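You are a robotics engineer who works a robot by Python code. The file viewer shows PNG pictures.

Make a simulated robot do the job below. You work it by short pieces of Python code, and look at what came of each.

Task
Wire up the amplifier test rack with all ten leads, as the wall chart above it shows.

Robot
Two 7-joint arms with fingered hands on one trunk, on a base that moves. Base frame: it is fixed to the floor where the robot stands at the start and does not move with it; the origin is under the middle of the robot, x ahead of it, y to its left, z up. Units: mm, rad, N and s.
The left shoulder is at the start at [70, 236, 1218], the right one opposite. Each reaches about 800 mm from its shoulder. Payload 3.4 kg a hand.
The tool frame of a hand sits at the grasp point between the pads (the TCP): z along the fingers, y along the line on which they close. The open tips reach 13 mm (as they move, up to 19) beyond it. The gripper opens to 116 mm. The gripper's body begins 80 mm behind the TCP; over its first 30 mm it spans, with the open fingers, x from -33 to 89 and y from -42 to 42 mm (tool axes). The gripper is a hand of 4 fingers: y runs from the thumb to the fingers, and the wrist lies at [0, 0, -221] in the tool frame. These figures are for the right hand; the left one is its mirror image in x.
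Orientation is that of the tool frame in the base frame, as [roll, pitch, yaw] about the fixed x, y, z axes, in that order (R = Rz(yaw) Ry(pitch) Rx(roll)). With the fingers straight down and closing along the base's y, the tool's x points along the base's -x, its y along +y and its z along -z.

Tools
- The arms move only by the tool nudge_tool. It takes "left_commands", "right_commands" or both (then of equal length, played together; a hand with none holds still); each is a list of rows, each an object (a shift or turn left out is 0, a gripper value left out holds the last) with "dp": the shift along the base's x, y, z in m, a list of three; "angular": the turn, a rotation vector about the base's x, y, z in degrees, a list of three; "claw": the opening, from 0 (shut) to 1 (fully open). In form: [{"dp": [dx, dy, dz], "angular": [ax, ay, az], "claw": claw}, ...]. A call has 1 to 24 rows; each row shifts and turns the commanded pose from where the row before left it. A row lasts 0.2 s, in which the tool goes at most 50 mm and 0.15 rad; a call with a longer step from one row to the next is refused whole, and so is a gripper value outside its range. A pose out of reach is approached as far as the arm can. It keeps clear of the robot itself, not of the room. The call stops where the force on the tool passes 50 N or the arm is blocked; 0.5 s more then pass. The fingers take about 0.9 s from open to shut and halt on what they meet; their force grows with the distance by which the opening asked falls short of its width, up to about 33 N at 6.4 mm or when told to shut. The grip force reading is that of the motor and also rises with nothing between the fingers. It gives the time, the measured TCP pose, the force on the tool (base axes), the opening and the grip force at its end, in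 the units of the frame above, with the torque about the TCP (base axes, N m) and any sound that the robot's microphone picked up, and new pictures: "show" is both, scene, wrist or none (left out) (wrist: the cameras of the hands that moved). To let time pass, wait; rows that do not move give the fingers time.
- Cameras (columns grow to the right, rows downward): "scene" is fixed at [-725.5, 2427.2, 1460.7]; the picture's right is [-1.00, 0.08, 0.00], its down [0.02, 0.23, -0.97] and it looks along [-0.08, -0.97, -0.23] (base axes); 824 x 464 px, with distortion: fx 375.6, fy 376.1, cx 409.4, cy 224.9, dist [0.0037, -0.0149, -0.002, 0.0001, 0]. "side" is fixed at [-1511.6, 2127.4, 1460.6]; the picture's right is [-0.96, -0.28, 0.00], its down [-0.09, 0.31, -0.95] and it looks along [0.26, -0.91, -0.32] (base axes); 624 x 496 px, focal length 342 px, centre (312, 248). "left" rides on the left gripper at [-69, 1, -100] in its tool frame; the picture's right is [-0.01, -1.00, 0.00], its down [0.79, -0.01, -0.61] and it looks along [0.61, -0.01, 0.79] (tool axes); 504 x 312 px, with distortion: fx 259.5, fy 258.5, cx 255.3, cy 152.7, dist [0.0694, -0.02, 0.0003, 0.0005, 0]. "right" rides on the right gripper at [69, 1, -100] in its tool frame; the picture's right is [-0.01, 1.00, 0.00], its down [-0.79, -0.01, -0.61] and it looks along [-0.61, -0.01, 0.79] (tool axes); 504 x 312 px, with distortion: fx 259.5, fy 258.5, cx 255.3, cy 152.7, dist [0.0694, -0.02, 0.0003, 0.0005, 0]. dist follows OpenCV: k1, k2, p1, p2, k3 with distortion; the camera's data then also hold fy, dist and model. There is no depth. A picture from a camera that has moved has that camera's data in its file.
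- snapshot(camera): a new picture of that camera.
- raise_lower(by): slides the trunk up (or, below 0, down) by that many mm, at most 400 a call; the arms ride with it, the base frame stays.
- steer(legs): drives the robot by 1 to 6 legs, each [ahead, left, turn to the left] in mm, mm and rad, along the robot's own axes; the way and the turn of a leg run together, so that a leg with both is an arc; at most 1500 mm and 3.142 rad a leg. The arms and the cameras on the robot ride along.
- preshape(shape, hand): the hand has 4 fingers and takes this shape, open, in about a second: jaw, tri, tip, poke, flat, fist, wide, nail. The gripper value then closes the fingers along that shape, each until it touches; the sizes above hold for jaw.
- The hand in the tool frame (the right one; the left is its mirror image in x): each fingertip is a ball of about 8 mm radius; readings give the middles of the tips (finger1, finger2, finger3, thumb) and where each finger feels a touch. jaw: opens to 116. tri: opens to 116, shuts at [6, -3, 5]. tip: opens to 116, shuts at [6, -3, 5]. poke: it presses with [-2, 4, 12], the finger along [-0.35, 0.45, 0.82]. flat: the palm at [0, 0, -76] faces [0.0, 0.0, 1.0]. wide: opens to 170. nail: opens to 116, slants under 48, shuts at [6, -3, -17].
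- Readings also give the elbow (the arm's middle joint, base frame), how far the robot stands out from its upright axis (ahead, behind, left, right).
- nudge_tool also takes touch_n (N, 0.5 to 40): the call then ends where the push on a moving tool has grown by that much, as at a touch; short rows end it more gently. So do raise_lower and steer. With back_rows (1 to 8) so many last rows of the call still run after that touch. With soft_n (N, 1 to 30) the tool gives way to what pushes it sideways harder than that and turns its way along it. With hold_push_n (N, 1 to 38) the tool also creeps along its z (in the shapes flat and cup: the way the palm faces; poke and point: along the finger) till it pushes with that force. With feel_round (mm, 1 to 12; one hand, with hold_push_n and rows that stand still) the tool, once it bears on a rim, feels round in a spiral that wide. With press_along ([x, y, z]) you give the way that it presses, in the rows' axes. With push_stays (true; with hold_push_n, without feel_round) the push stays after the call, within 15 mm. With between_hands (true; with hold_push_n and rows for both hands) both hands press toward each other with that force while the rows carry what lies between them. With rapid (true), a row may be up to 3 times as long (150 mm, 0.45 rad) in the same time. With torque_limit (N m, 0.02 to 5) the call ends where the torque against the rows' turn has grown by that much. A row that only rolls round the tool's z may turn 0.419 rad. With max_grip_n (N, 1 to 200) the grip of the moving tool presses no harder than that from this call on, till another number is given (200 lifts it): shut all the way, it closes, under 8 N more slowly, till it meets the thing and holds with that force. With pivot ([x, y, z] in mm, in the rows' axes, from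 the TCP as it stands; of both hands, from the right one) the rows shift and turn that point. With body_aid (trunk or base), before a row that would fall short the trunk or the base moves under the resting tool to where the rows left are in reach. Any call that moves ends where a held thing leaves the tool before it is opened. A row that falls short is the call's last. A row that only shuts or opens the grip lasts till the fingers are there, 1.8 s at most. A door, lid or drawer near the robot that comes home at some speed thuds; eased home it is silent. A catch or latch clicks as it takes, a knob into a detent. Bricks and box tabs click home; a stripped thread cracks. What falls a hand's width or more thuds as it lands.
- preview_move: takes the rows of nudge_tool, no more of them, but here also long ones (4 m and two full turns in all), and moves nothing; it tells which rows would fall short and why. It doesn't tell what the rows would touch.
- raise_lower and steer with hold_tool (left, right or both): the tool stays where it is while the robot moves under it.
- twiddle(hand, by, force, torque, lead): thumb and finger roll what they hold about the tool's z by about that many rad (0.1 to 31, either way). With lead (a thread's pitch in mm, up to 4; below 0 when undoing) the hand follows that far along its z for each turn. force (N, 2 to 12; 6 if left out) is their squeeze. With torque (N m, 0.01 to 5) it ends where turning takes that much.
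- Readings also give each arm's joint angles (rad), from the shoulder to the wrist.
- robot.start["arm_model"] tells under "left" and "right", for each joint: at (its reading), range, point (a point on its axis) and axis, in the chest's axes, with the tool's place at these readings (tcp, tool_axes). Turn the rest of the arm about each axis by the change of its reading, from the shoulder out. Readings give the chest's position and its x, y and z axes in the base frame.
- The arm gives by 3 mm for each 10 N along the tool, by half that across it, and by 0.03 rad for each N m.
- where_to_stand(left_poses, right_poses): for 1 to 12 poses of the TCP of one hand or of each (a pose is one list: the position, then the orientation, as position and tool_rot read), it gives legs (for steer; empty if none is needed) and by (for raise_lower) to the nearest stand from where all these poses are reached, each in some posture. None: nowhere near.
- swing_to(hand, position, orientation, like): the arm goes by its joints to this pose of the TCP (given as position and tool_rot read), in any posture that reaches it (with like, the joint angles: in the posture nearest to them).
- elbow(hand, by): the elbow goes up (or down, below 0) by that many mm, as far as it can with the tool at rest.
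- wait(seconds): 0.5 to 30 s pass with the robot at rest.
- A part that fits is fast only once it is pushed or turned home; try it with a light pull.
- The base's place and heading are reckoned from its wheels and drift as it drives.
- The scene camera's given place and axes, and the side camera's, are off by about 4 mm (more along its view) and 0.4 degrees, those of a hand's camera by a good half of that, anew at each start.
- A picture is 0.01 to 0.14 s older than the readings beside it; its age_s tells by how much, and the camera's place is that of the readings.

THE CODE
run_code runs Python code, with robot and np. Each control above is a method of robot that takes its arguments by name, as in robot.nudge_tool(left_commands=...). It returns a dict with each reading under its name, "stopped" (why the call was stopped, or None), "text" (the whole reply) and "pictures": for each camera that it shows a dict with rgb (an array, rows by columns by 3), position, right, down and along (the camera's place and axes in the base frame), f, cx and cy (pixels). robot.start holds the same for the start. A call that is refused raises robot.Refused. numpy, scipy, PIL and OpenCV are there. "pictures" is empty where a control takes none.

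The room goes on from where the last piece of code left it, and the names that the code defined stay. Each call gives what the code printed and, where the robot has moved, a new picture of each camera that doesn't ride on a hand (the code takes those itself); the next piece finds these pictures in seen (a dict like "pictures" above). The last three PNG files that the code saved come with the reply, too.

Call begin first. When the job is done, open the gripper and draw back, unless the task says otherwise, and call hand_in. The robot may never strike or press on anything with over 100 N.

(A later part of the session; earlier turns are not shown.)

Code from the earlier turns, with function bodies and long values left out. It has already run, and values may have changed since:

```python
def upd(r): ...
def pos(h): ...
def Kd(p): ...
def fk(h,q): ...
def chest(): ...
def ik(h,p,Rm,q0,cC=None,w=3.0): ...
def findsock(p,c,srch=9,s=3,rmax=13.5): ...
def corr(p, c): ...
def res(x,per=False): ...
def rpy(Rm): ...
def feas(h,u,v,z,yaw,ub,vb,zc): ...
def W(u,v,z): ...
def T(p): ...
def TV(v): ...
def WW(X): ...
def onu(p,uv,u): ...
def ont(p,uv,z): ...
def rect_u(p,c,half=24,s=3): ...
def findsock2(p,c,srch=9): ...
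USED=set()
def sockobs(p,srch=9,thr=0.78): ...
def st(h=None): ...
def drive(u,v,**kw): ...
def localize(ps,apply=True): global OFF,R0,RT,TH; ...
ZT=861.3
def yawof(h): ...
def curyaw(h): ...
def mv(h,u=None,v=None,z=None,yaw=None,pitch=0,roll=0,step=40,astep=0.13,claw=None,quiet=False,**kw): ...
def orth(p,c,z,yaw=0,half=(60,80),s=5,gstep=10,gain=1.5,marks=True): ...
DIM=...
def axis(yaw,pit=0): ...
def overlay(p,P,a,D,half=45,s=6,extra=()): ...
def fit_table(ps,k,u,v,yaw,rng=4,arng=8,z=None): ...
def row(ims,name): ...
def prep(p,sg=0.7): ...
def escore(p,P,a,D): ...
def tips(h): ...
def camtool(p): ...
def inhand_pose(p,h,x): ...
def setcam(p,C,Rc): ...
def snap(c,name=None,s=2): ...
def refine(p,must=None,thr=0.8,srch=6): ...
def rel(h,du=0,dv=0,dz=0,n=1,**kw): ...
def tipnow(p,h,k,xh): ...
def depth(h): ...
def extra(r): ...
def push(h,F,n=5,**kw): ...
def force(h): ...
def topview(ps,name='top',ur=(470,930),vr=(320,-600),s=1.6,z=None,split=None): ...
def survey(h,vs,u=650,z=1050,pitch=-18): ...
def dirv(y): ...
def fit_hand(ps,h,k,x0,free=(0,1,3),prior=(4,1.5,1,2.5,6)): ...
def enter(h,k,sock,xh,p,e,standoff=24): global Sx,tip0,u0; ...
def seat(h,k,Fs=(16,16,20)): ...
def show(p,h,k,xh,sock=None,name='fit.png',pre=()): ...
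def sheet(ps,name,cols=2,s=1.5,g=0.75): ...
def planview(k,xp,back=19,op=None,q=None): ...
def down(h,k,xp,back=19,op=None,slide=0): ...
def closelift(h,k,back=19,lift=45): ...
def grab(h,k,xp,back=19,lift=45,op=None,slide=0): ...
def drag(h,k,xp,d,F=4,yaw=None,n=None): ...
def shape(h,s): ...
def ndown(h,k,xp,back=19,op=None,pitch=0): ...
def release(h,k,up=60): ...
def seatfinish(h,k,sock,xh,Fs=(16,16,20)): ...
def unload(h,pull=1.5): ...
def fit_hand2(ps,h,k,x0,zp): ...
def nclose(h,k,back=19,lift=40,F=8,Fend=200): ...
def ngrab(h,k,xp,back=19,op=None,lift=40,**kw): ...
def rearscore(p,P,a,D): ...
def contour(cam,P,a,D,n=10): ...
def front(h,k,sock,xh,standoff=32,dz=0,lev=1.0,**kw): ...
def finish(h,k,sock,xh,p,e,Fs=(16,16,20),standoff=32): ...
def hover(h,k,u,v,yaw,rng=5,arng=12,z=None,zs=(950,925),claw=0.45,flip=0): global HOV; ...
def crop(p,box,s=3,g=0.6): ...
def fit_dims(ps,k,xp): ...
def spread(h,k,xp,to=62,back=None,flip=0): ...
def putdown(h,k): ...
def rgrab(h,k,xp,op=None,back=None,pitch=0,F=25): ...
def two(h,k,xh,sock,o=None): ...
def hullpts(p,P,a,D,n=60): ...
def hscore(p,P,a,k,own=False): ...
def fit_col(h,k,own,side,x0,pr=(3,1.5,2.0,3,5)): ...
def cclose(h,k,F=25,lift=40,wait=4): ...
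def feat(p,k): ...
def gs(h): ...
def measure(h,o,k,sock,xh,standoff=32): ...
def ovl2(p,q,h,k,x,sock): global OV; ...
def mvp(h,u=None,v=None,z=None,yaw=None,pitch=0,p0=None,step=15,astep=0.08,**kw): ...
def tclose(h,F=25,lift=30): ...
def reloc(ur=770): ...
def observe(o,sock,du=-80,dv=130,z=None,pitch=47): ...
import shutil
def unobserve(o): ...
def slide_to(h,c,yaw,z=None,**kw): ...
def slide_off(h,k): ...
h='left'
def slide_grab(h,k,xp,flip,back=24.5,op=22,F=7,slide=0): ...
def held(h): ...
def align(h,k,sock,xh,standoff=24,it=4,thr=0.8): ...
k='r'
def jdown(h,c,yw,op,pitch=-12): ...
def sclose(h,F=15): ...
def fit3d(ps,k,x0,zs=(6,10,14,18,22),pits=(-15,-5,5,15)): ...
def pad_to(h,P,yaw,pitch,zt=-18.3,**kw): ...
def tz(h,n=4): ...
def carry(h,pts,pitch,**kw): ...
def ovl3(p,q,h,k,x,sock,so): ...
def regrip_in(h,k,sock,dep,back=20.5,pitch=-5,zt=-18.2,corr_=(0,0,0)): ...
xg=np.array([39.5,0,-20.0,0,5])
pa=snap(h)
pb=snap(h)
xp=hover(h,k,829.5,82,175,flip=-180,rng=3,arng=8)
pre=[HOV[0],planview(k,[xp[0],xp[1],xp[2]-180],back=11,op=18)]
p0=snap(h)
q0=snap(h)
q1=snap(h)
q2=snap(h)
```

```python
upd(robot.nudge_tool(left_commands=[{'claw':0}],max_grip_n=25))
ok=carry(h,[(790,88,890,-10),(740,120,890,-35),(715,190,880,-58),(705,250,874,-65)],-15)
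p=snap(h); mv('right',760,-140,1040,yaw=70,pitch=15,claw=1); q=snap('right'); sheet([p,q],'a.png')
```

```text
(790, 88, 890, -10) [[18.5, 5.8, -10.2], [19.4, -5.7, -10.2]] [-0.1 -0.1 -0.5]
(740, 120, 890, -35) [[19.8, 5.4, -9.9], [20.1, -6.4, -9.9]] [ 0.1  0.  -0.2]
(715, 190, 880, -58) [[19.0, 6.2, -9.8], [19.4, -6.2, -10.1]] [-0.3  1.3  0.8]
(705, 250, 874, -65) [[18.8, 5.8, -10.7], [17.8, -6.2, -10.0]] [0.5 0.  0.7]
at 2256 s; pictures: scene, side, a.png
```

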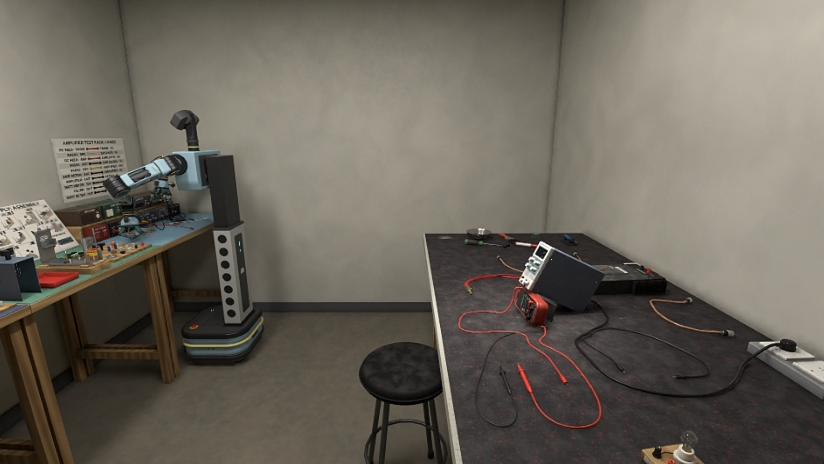

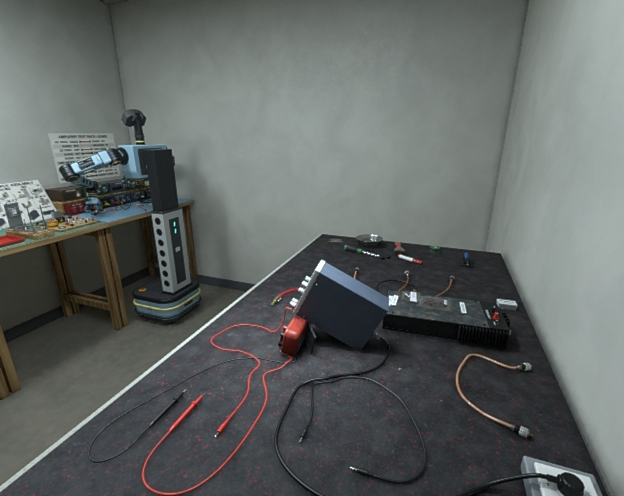

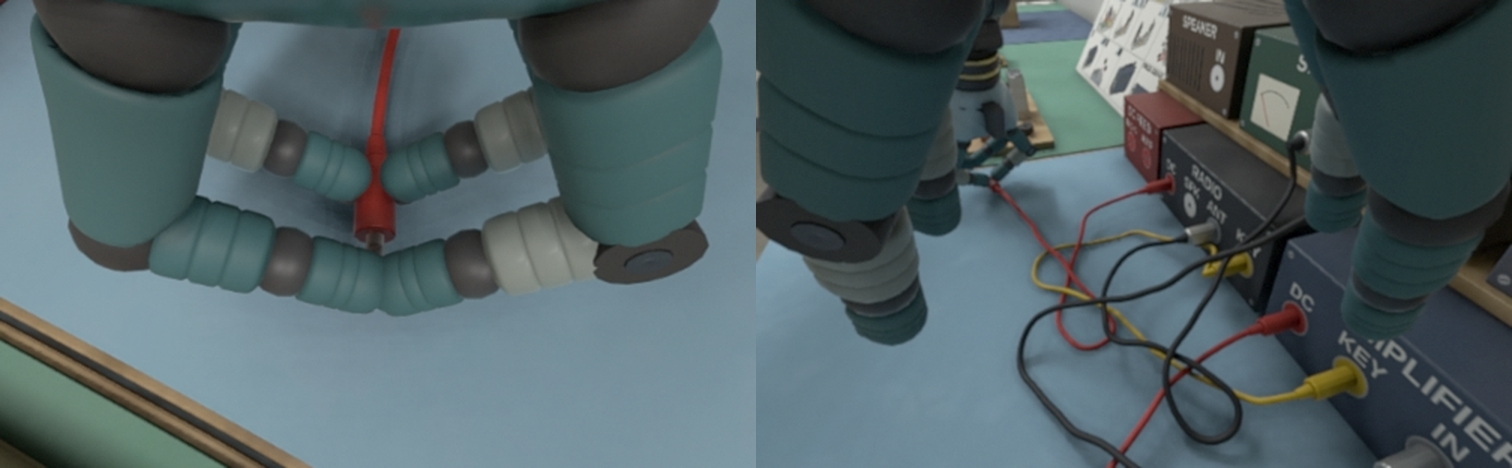

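```python
ok=carry(h,[(760,268,872,-82)],-15)
r=rel(h,dz=-14,n=7,touch_n=2.0); print(T(pos(h)))
upd(robot.nudge_tool(left_commands=[{'claw':21/116}]+[{'dp':[0,0,0]}]*2,max_grip_n=200)); rel(h,dz=60,n=5)
mv('right',740,-280,1060,yaw=0)
mv(h,765,225,960,yaw=98,claw=0.45)
xp=hover(h,k,762,249,98,rng=8)
row([HOV[0],HOV[1],planview(k,xp,back=21,op=20)],'a.png')
```

```text
(760, 268, 872, -82) [[19.0, 5.5, -10.3], [18.9, -6.5, -10.7]] [ 0.4 -0.3 -1.1]
[762.226 268.509 864.296]
plug centre [764.7 236.8  93.5] score 6.27
plug centre [764.8 237.9  93.4] score 6.31
at 2275 s; pictures: scene, side, a.png
```

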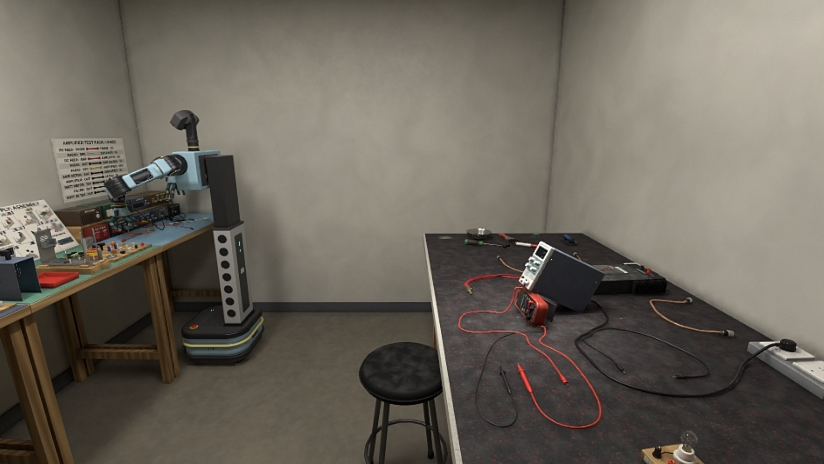

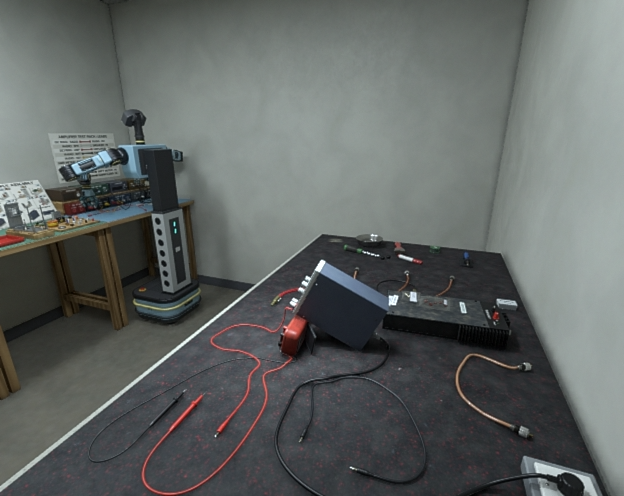

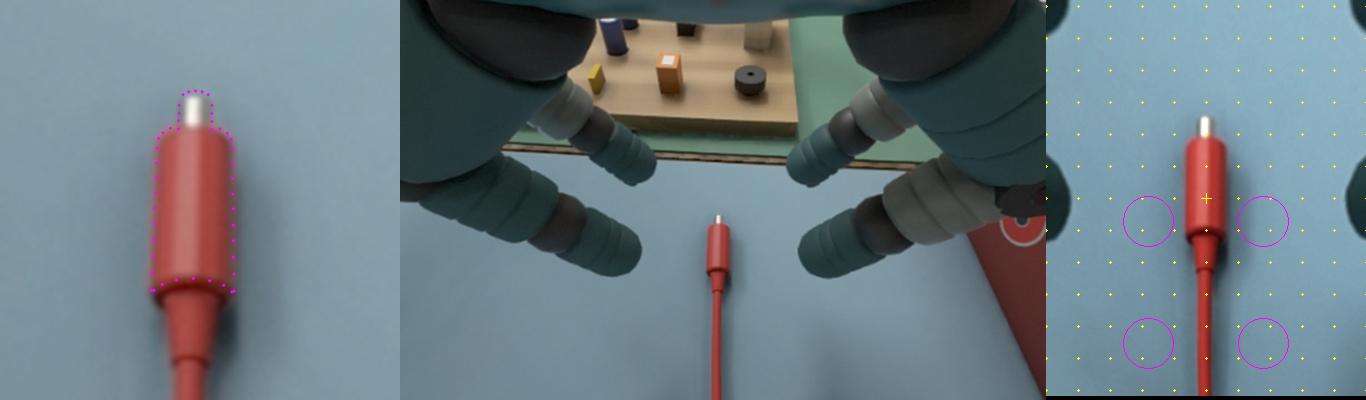

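```python
def nest_grab(h,k,xp,back=21,pitch=-9,op=None,up=2.8):
    shape(h,'nail'); ndown(h,k,xp,back=back,op=op or 2*DIM[k]['R']+8,pitch=pitch); z=T(snap(h)['tp'])[2]
    if z>853.9-19*np.sin(np.radians(pitch))+0.8: sheet([snap(h)],'a.png'); raise Exception('fingers stand high %.1f'%z)
    rel(h,dz=up)
    upd(robot.nudge_tool(**{h+'_commands':[{'claw':0}]+[{'dp':[0,0,0]}]*3},max_grip_n=10)); tz(h,1)
    upd(robot.nudge_tool(**{h+'_commands':[{'claw':0}]},max_grip_n=23)); tz(h,1)
    rel(h,dz=10,n=4,touch_n=3); tz(h,2); return snap(h)
q0=nest_grab(h,k,xp)
sock='F_RADIO'; xh=np.array([38,0,-12.0,0,7.0])
ok=held(h) and carry(h,[(785,250,874,50),(805,247,886,0)],-8)
if ok:
    front(h,k,sock,xh,lev=0.85,touch_n=3,standoff=38); gs(h)
    p,e=align(h,k,sock,xh,standoff=38)
    o='right'; shape(o,'nail'); mv(o,790,30,1030,yaw=82,claw=0.7); mv(o,805,112,990,yaw=82,pitch=40,step=25,touch_n=3); mv(o,805,118,960,yaw=82,pitch=45,step=15,touch_n=3); st(o)
    p,s1=refine(snap(h),sock,thr=0.7); q,s2=refine(snap(o),thr=0.7); print(s1,s2)
    ovl3(p,q,h,k,xh,sock,38)
```

```text
ndown: err [ 0.3 -0.3] z 855.9 touch
tips [[-19.2, 17.7, -18.3], [18.4, 18.5, -16.8], [18.9, -18.0, -16.6], [-18.1, -17.4, -17.1]] []
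touch [[20.5, 5.3, -13.4], [19.0, -4.6, -12.7]] tips [[9.2, -17.4], [-10.1, -17.8]] g 5.2
touch [[19.3, 5.3, -12.2], [18.7, -5.1, -12.8]] tips [[9.2, -17.4], [-10.1, -17.8]] g 4.6
touch [[18.8, 5.9, -10.2], [19.0, -5.9, -9.0]] tips [[9.2, -17.4], [-8.8, -16.9]] g 20.6
(785, 250, 874, 50) [[19.2, 5.4, -10.3], [19.6, -6.0, -8.7]] [-0.6 -0.  -0.8]
(805, 247, 886, 0) [[17.9, 5.7, -10.2], [19.4, -6.9, -8.2]] [ 1.  -0.3  0. ]
g 22.8 w 0.0 [[4.8, -20.2], [9.2, -17.4], [-8.8, -16.9], [-4.8, -19.8]] [None, [17.6, 6.3, -10.3], [19.4, -5.8, -9.0], None] []
align [-0.8 -0.4  1.3] axis [0.1 1.1] ['F_RADIO'] | align [0.6 0.8 0.1] axis [0.2 1.1] ['F_RADIO'] | align [ 0.4  0.2 -0.2] axis [0.1 1. ] ['F_RADIO'] | 
right T [804.2 116.2 959. ] elb [ 636. -313. 1122.] F [0.8 0.3 0.3] w 81.2 g 0.1 q [ 0.81  0.35 -1.24  1.62  1.13 -0.87 -1.95]
t 2305.5 stop None chest z 1300.2
refine: not seen None []
['F_RADIO'] []
at 2306 s; pictures: scene, side, a.png
```

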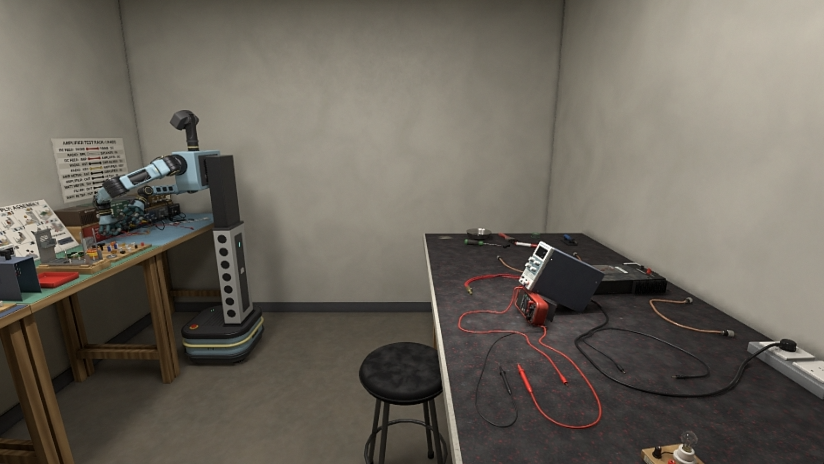

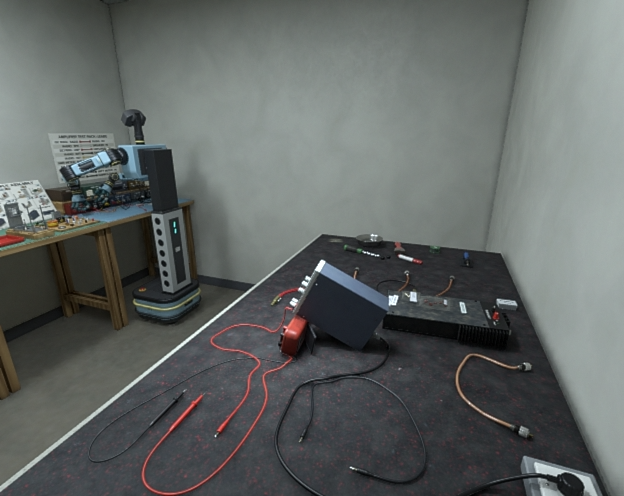

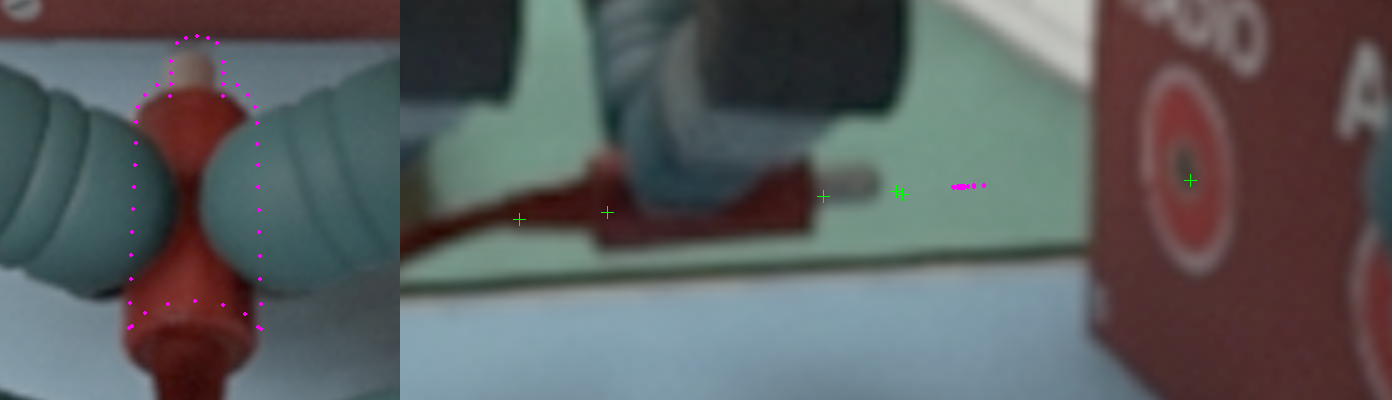

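```python
xh=np.array([36.8,-0.55,-11.5,0.3,7.0])
p,e=align(h,k,sock,xh,standoff=38)
d=enter(h,k,sock,xh,p,e,38); gs(h)
if d>0.8:
    r=push(h,6.5,n=6); r=push(h,8.5,n=4); gs(h)
p=snap(h); q=snap(o); ovl3(p,q,h,k,xh,sock,38)
```

```text
align [ 1.8 -1.5  0.3] axis [-0.1  1.1] ['F_RADIO'] | align [ 0.3 -0.1 -0.3] axis [-0.2  1. ] ['F_RADIO'] | 
first touch depth 3.0 True []
g 23.0 w 0.0 [[4.8, -20.2], [9.2, -17.4], [-8.8, -16.9], [-4.8, -19.8]] [None, [20.2, 5.6, -9.7], [19.3, -5.6, -9.3], None] ["stopped in row 9 (left hand): the force on the tool changed by as much as was asked; the commanded pose now lies on the row's line, as far along as the tool got"]
push 6.5 depth 3.1 F [-4.3 -0.3 -0.4] T [859.2 246.6 888.8] []
push 8.5 depth 5.3 F [-6.8 -0.2  0. ] T [861.4 247.3 888.2] []
g 23.1 w 0.0 [[4.8, -20.2], [9.2, -17.4], [-8.8, -16.9], [-4.8, -19.8]] [None, [19.0, 6.3, -8.5], [20.1, -6.0, -8.9], None] []
at 2313 s; pictures: scene, side, a.png
```

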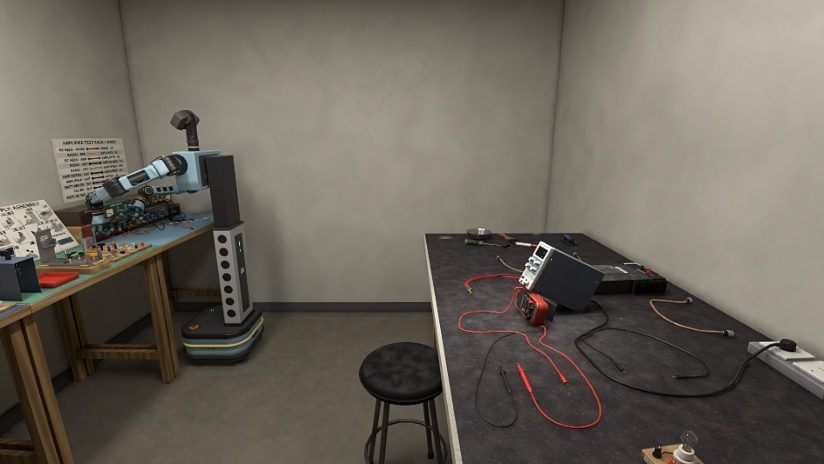

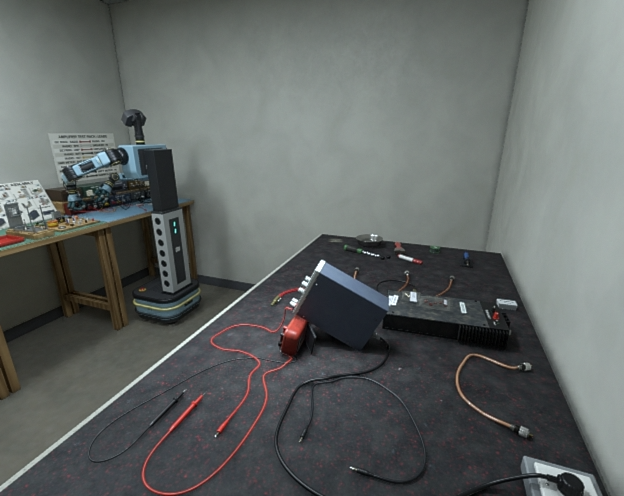

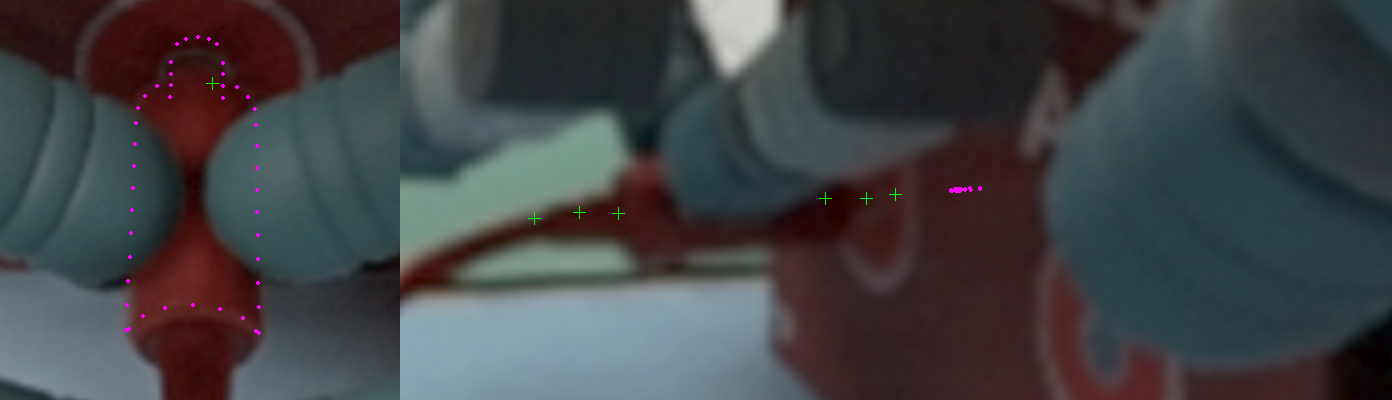

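```python
r=push(h,10,n=4); gs(h)
regrip_in(h,k,sock,6.0,zt=-19.6,corr_=(0,1.2,0))
p=snap(h); q=snap(o); ovl3(p,q,h,k,xg,sock,38)
```

```text
push 10 depth 5.6 F [-8.  -0.6  0.2] T [861.7 247.5 888.2] []
g 23.3 w 0.0 [[4.8, -20.2], [9.2, -17.4], [-8.8, -16.9], [-4.8, -19.8]] [None, [19.0, 5.8, -8.4], [21.0, -6.5, -8.8], None] []
free [ 0.  -0.2  0.2]
pad err [-0.1  0.6  0.3]
[0.5 0.1 0. ]
at 2320 s; pictures: scene, side, a.png
```

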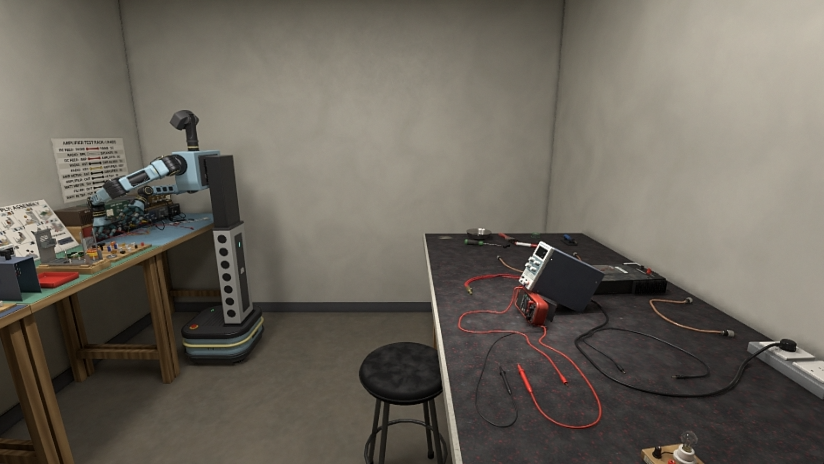

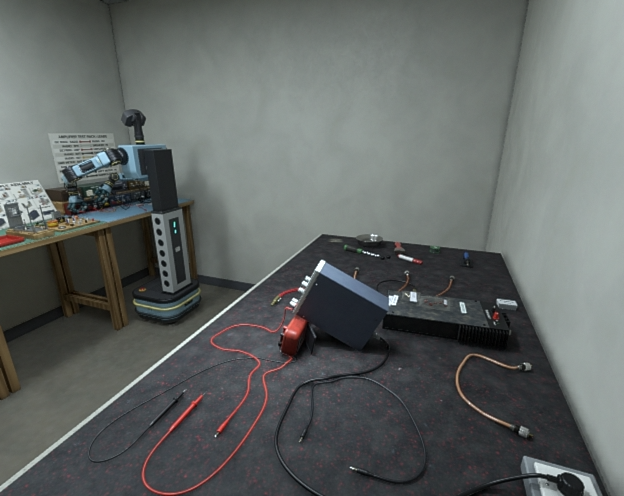

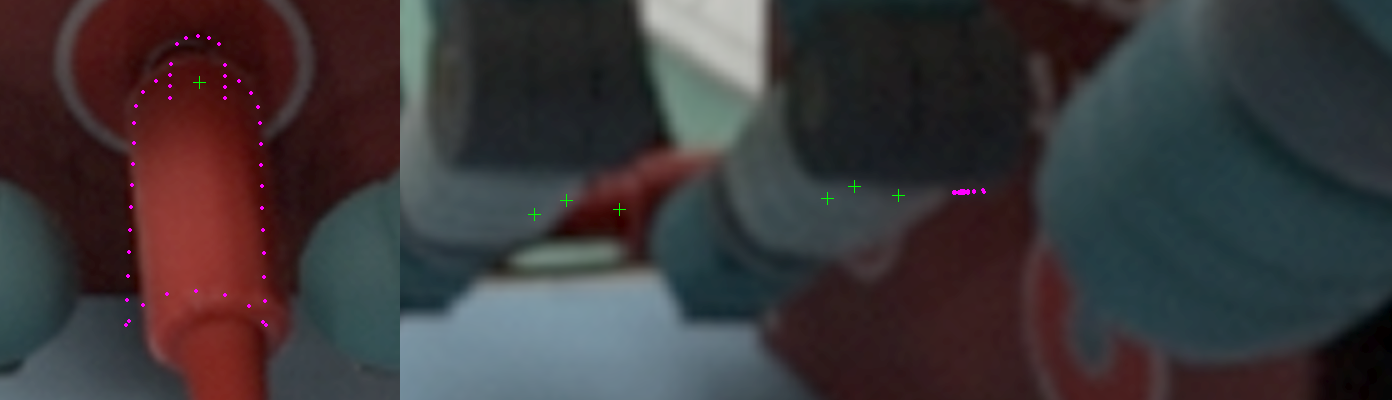

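```python
upd(robot.nudge_tool(left_commands=[{'claw':0}]+[{'dp':[0,0,0]}]*2,max_grip_n=200)); tz(h,1); print(force(h))
r=push(h,16,n=10); gs(h); got=any('heard' in l for l in extra(r))
if not got: r=push(h,17,n=8); gs(h); got=any('heard' in l for l in extra(r))
p=snap(h); q=snap(o); ovl3(p,q,h,k,xg,sock,38)
if got:
    rel(o,du=-25,dv=-30,dz=80,n=4); mv(o,740,-100,1070,yaw=30); mv(o,730,-300,1060,yaw=0)
    print('held',unload(h)); USED.add(sock); print(release(h,k))
    mv(h,780,200,1040,yaw=0)
    pl=survey('left',[140],z=1060,u=620); mv('left',720,230,1060,yaw=0)
    pr=survey('right',[-80,-300],z=1060,u=630)
    topview(pl+pr,ur=(470,930),vr=(320,-480),s=1.7)
```

```text
touch [[18.2, 5.6, -18.7], [18.9, -5.6, -18.6]] tips [[9.5, -18.5], [-10.7, -19.4]] g 33.3
[ 0.346 -0.063 -0.74 ]
push 16 depth 8.2 F [-10.8   0.5   0.4] T [864.3 246.1 877.1] ['heard: snap']
g 33.3 w 0.0 [[6.6, -15.5], [9.5, -18.5], [-11.0, -17.3], [-3.2, -16.4]] [None, [18.3, 5.4, -18.6], [19.2, -5.7, -18.9], None] ['heard: snap']
pull [1.9 1.1 0.4] depth 7.7
push 8 depth 8.3 F [-6.5  2.3  0.2] T [864.4 245.5 879.4] []
held True
True
at 2360 s; pictures: scene, side, a.png, top.png
```

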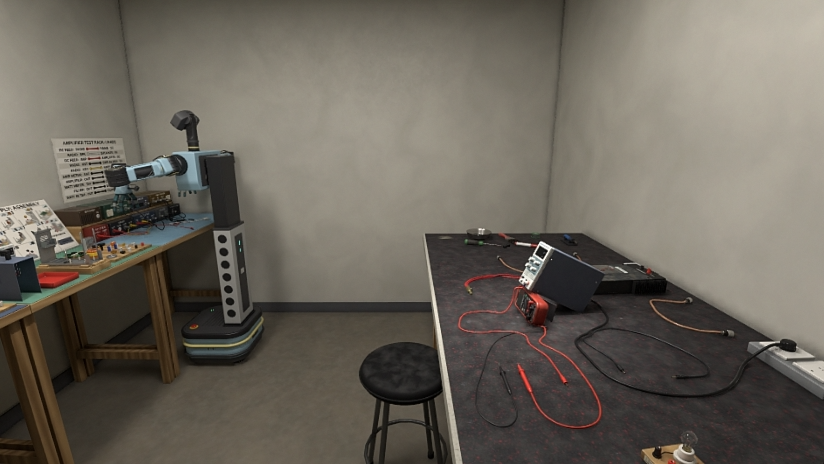

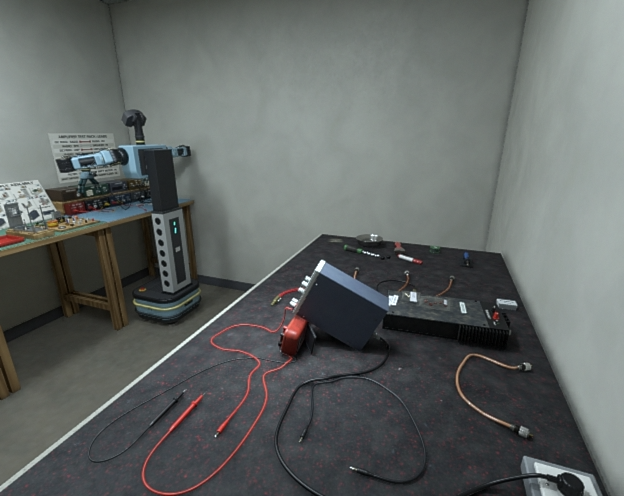

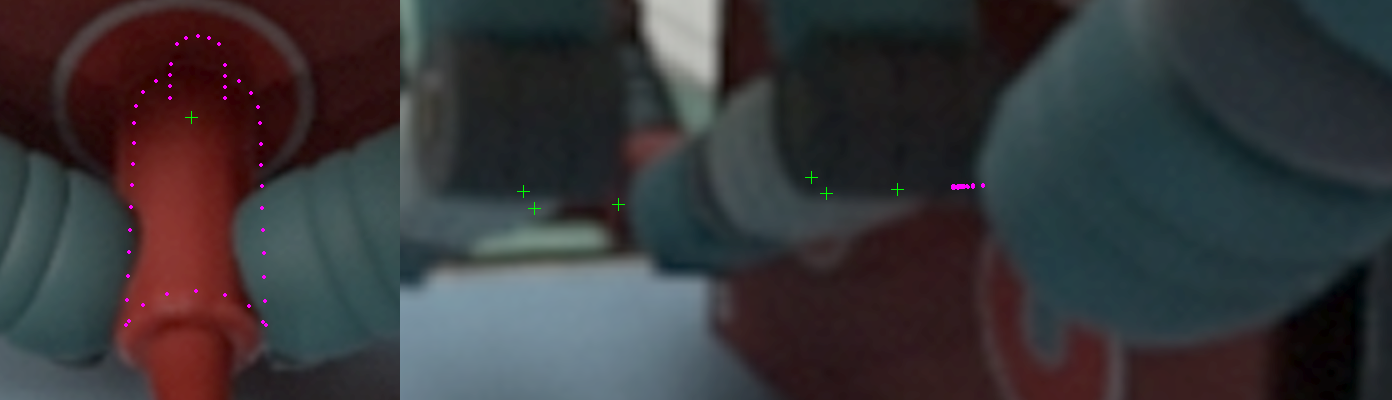

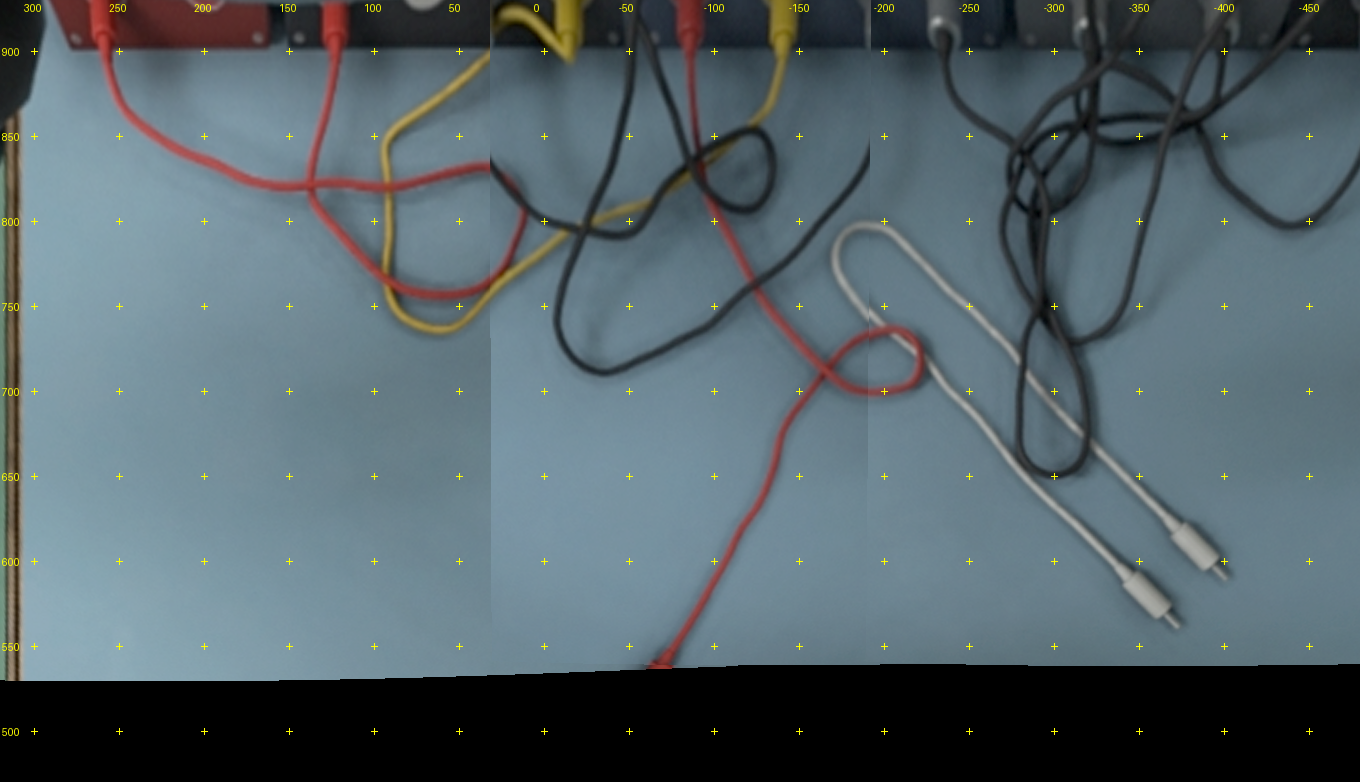

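```python
mv('right',740,-250,1060,yaw=0)
drive(285,-8); 
mv('left',770,130,1040,yaw=0,pitch=15,claw=0.9); b=snap('left'); print([o_[0] for o_ in sockobs(b,srch=12)]); localize([b])
mv('right',690,-330,1060,yaw=0); st('right')
h='left'; k='r'
mv(h,660,60,1020,yaw=70,claw=0.45); mv(h,560,-70,975,yaw=132); st(h)
xp=hover(h,k,525,-58,132,rng=6); st(h)
row([HOV[0],HOV[1],planview(k,xp,back=21,op=20)],'a.png')
```

```text
base [284.3  -9.1] -0.073 None [422.0, 263.0, 551.0, 553.0]
['F_AMP', 'R_SPK', 'SPK_IN']
loc [-0.192 -0.08  -0.005  0.   ] [3] cost 0.0
right T [ 689.1 -328.6 1060.7] elb [ 435. -503. 1277.] F [-0.7 -0.1  1. ] w 115.6 g 0.1 q [ 1.18  1.36 -1.19  2.08  1.5  -1.6  -0.87]
t 2366.0 stop None chest z 1295.9
left T [558.3 -70.5 974. ] elb [ 583.  230. 1147.] F [ 0.2  0.1 -0.2] w 51.7 g 0.1 q [ 0.98  0.1  -1.48  1.94  1.02 -1.78  2.48]
t 2371.0 stop None chest z 1295.8
plug centre [526.3 -62.5 143.8] score 5.83
plug centre [526.5 -62.6 144. ] score 6.16
left T [544.  -77.1 924.8] elb [ 567.  230. 1125.] F [-0.2 -0.2 -0.7] w 51.7 g 0.0 q [ 0.88  0.09 -1.56  1.87  0.89 -1.71  2.66]
t 2373.6 stop None chest z 1296.0
at 2374 s; pictures: scene, side, a.png
```

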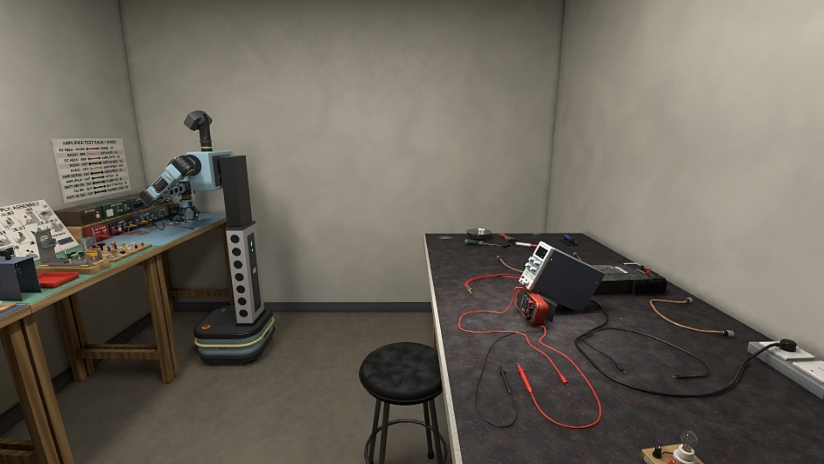

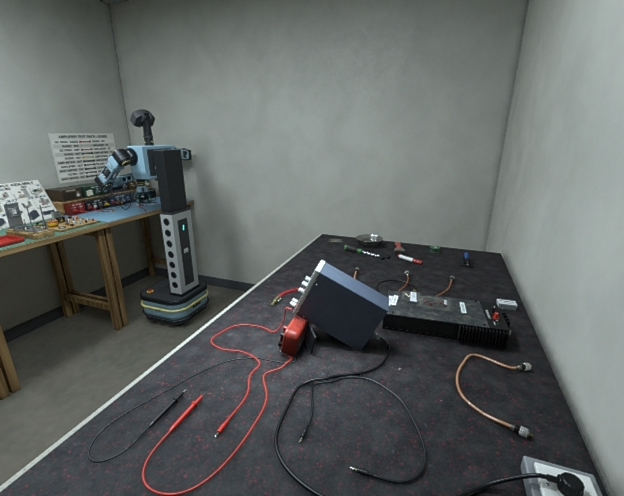

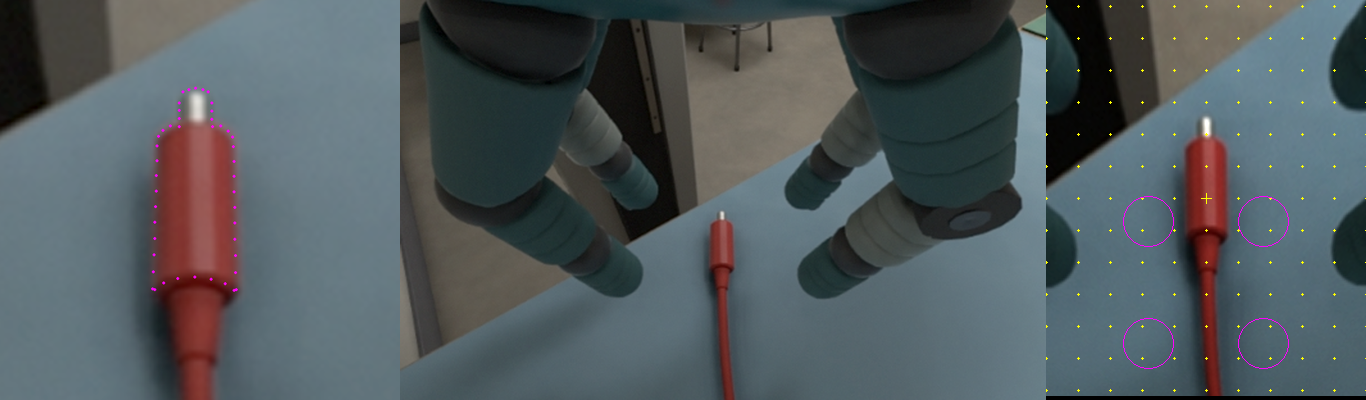

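```python
q0=nest_grab(h,k,xp)
ok=held(h) and carry(h,[(570,-30,873,118),(590,60,873,112),(620,140,873,108),(670,200,873,95)],-9)
p=snap(h); mv('right',680,-220,1060,yaw=50,pitch=0,claw=1); q=snap('right'); sheet([p,q],'a.png')
```

```text
ndown: err [-0.9 -0.6] z 855.8 touch
tips [[-18.1, 18.4, -18.4], [18.9, 17.7, -17.3], [19.0, -18.0, -16.9], [-18.7, -17.6, -16.8]] [('left_touch', [None, None, [23.0, -16.2, -8.2], None])]
touch [[17.6, 4.9, -13.1], [19.6, -5.7, -14.2]] tips [[8.7, -18.1], [-10.2, -17.7]] g 4.8
touch [[18.0, 5.0, -12.5], [20.5, -5.9, -13.3]] tips [[8.7, -18.1], [-10.2, -17.7]] g 5.0
touch [[17.7, 5.4, -10.2], [19.0, -7.2, -10.2]] tips [[8.6, -18.2], [-10.2, -17.7]] g 20.8
(570, -30, 873, 118) [[17.7, 4.9, -10.3], [18.8, -7.7, -10.2]] [0.3 0.1 0.2]
(590, 60, 873, 112) [[17.6, 5.3, -10.4], [18.8, -7.3, -10.3]] [-0.5  1.  -0.6]
(620, 140, 873, 108) [[18.7, 4.9, -9.5], [19.5, -7.4, -9.5]] [ 0.6  0.8 -0.3]
(670, 200, 873, 95) [[19.0, 4.2, -10.2], [18.7, -7.5, -9.7]] [0.7 0.6 0. ]
at 2406 s; pictures: scene, side, a.png
```

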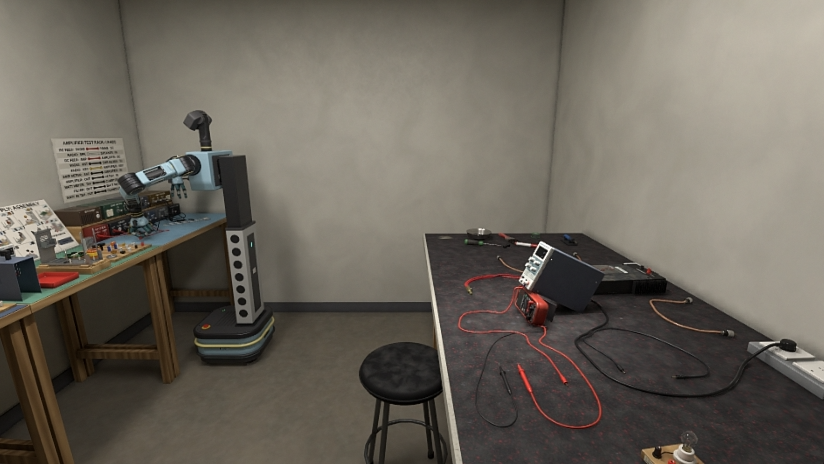

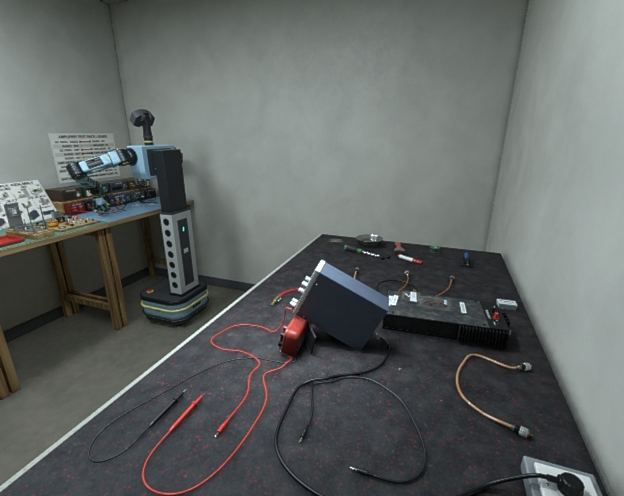

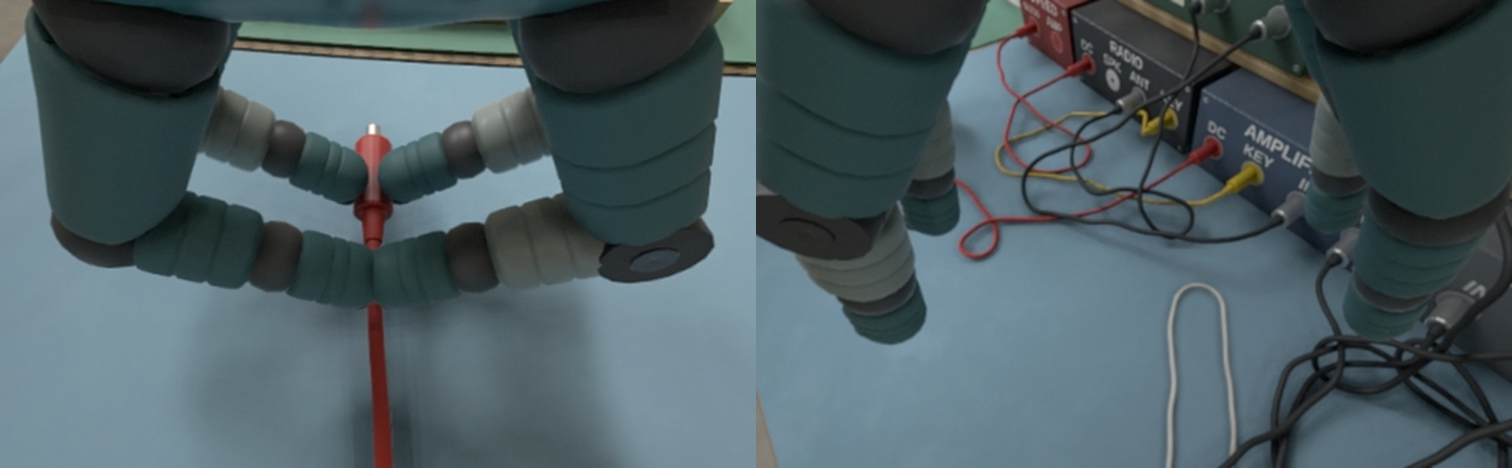

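```python
sock='F_AMP'; xh=np.array([37.5,-1.2,-11.5,0,7.0])
ok=carry(h,[(710,205,885,50)],-9)
drive(362,-6,hold_tool='left'); gs(h)
mv('right',760,-60,1060,yaw=30,pitch=10,claw=1); a=snap('right'); print([o_[0] for o_ in sockobs(a,srch=12)])
ok=held(h) and carry(h,[(770,195,890,10),(795,193,892,0)],-8)
b=snap(h); print([o_[0] for o_ in sockobs(b,srch=12)]); localize([a,b])
if ok:
    front(h,k,sock,xh,lev=0.85,touch_n=3,standoff=38); gs(h)
    p,e=align(h,k,sock,xh,standoff=38)
    o='right'; shape(o,'nail'); mv(o,790,0,1030,yaw=82,claw=0.7); mv(o,805,58,990,yaw=82,pitch=40,step=25,touch_n=3); mv(o,805,64,962,yaw=82,pitch=45,step=15,touch_n=3); st(o)
    p,s1=refine(snap(h),sock,thr=0.7); q,s2=refine(snap(o),thr=0.7); print(s1,s2)
    ovl3(p,q,h,k,xh,sock,38)
```

```text
(710, 205, 885, 50) [[17.7, 5.0, -10.6], [19.0, -6.9, -9.8]] [ 0.3 -0.3 -0.9]
base [355.8  -0.4] -0.069 None [470.0, 263.0, 531.0, 533.0]
g 22.6 w 0.0 [[5.4, -20.2], [8.4, -18.3], [-10.2, -17.7], [-5.5, -20.0]] [None, [17.8, 4.7, -10.2], [18.7, -6.6, -10.4], None] []
['R_SPK', 'SPK_IN']
(770, 195, 890, 10) [[17.8, 4.8, -10.7], [18.7, -7.0, -9.4]] [-0.5 -0.1 -1. ]
(795, 193, 892, 0) [[17.9, 4.7, -10.0], [18.2, -6.8, -8.4]] [-0.7  0.3  0.1]
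[]
loc [0.973 2.095 0.089 0.001] [2, 0] cost 0.1
g 22.8 w 0.0 [[5.4, -20.2], [8.4, -18.3], [-10.2, -17.7], [-5.5, -20.0]] [None, [18.2, 5.1, -9.9], [18.6, -6.8, -8.6], None] []
align [-0.3 -0.1 -1.2] axis [-0.2  1.1] ['F_AMP'] | align [-0.1 -0.1  0.4] axis [-0.1  1.2] ['F_AMP'] | 
right T [804.2  63.8 963. ] elb [ 623. -354. 1143.] F [-0.4  0.9  0.2] w 81.2 g 0.2 q [ 0.85  0.53 -1.28  1.73  1.26 -0.81 -2.01]
t 2429.1 stop None chest z 1300.1
['F_AMP'] ['R_SPK']
at 2429 s; pictures: scene, side, a.png
```

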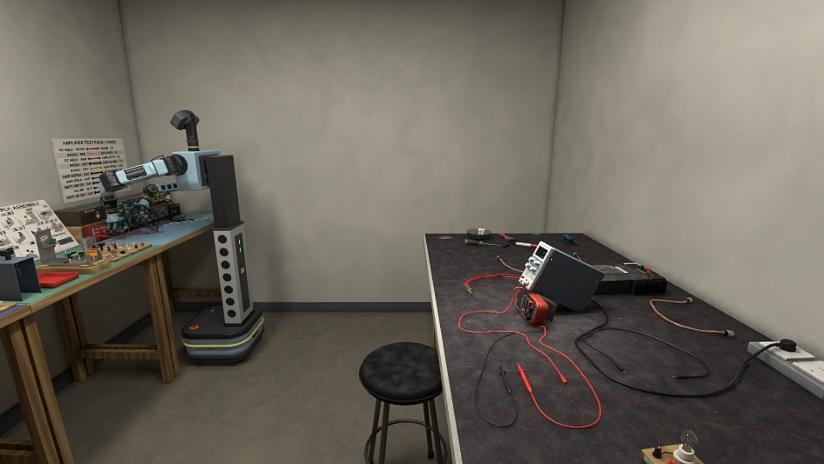

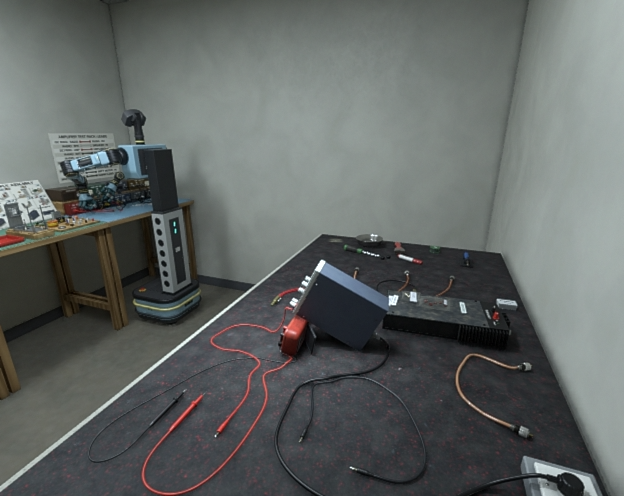

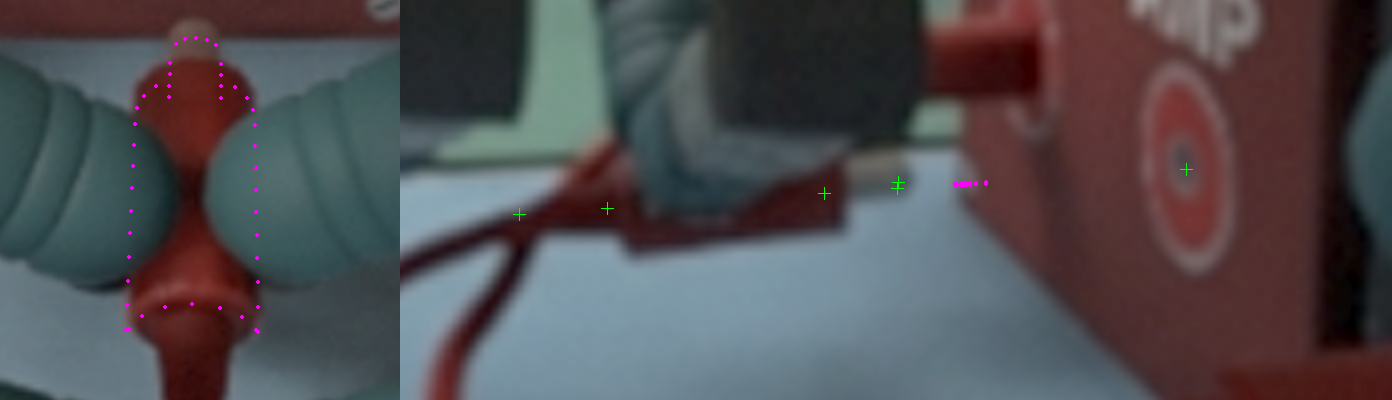

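```python
xh=np.array([39.7,-1.2,-12.9,0,10.3])
front(h,k,sock,xh,lev=0.85,touch_n=3,standoff=38)
p,e=align(h,k,sock,xh,standoff=38); q=snap(o); ovl3(p,q,h,k,xh,sock,38); shutil.copy('a.png','b.png')
d=enter(h,k,sock,xh,p,e,38); gs(h)
if d>0.8:
    r=push(h,6.5,n=6); r=push(h,8.5,n=4); r=push(h,10,n=4); gs(h)
p=snap(h); q=snap(o); ovl3(p,q,h,k,xh,sock,38)
```

```text
align [-0.1 -1.1 -0.1] axis [-0.2  1.8] ['F_AMP'] | align [ 0.3  0.  -0.5] axis [-0.1  1.6] ['F_AMP'] | 
first touch depth 1.9 True []
g 23.2 w 0.0 [[5.4, -20.2], [8.1, -19.1], [-10.2, -17.2], [-5.5, -20.0]] [None, [18.0, 5.1, -11.5], [17.7, -7.3, -8.9], None] ["stopped in row 9 (left hand): the force on the tool changed by as much as was asked; the commanded pose now lies on the row's line, as far along as the tool got"]
push 6.5 depth 3.8 F [-4.3 -1.3 -0.5] T [856.2 189.8 889.1] []
push 8.5 depth 4.2 F [-7.3 -1.4 -0. ] T [856.6 189.9 889.1] []
push 10 depth 5.5 F [-7.4 -0.7  0.1] T [857.9 189.3 889.5] []
g 23.1 w 0.0 [[5.4, -20.2], [8.1, -19.1], [-10.2, -17.2], [-5.5, -20.0]] [None, [19.4, 5.2, -10.8], [21.0, -6.8, -9.2], None] []
at 2439 s; pictures: scene, side, b.png, a.png
```

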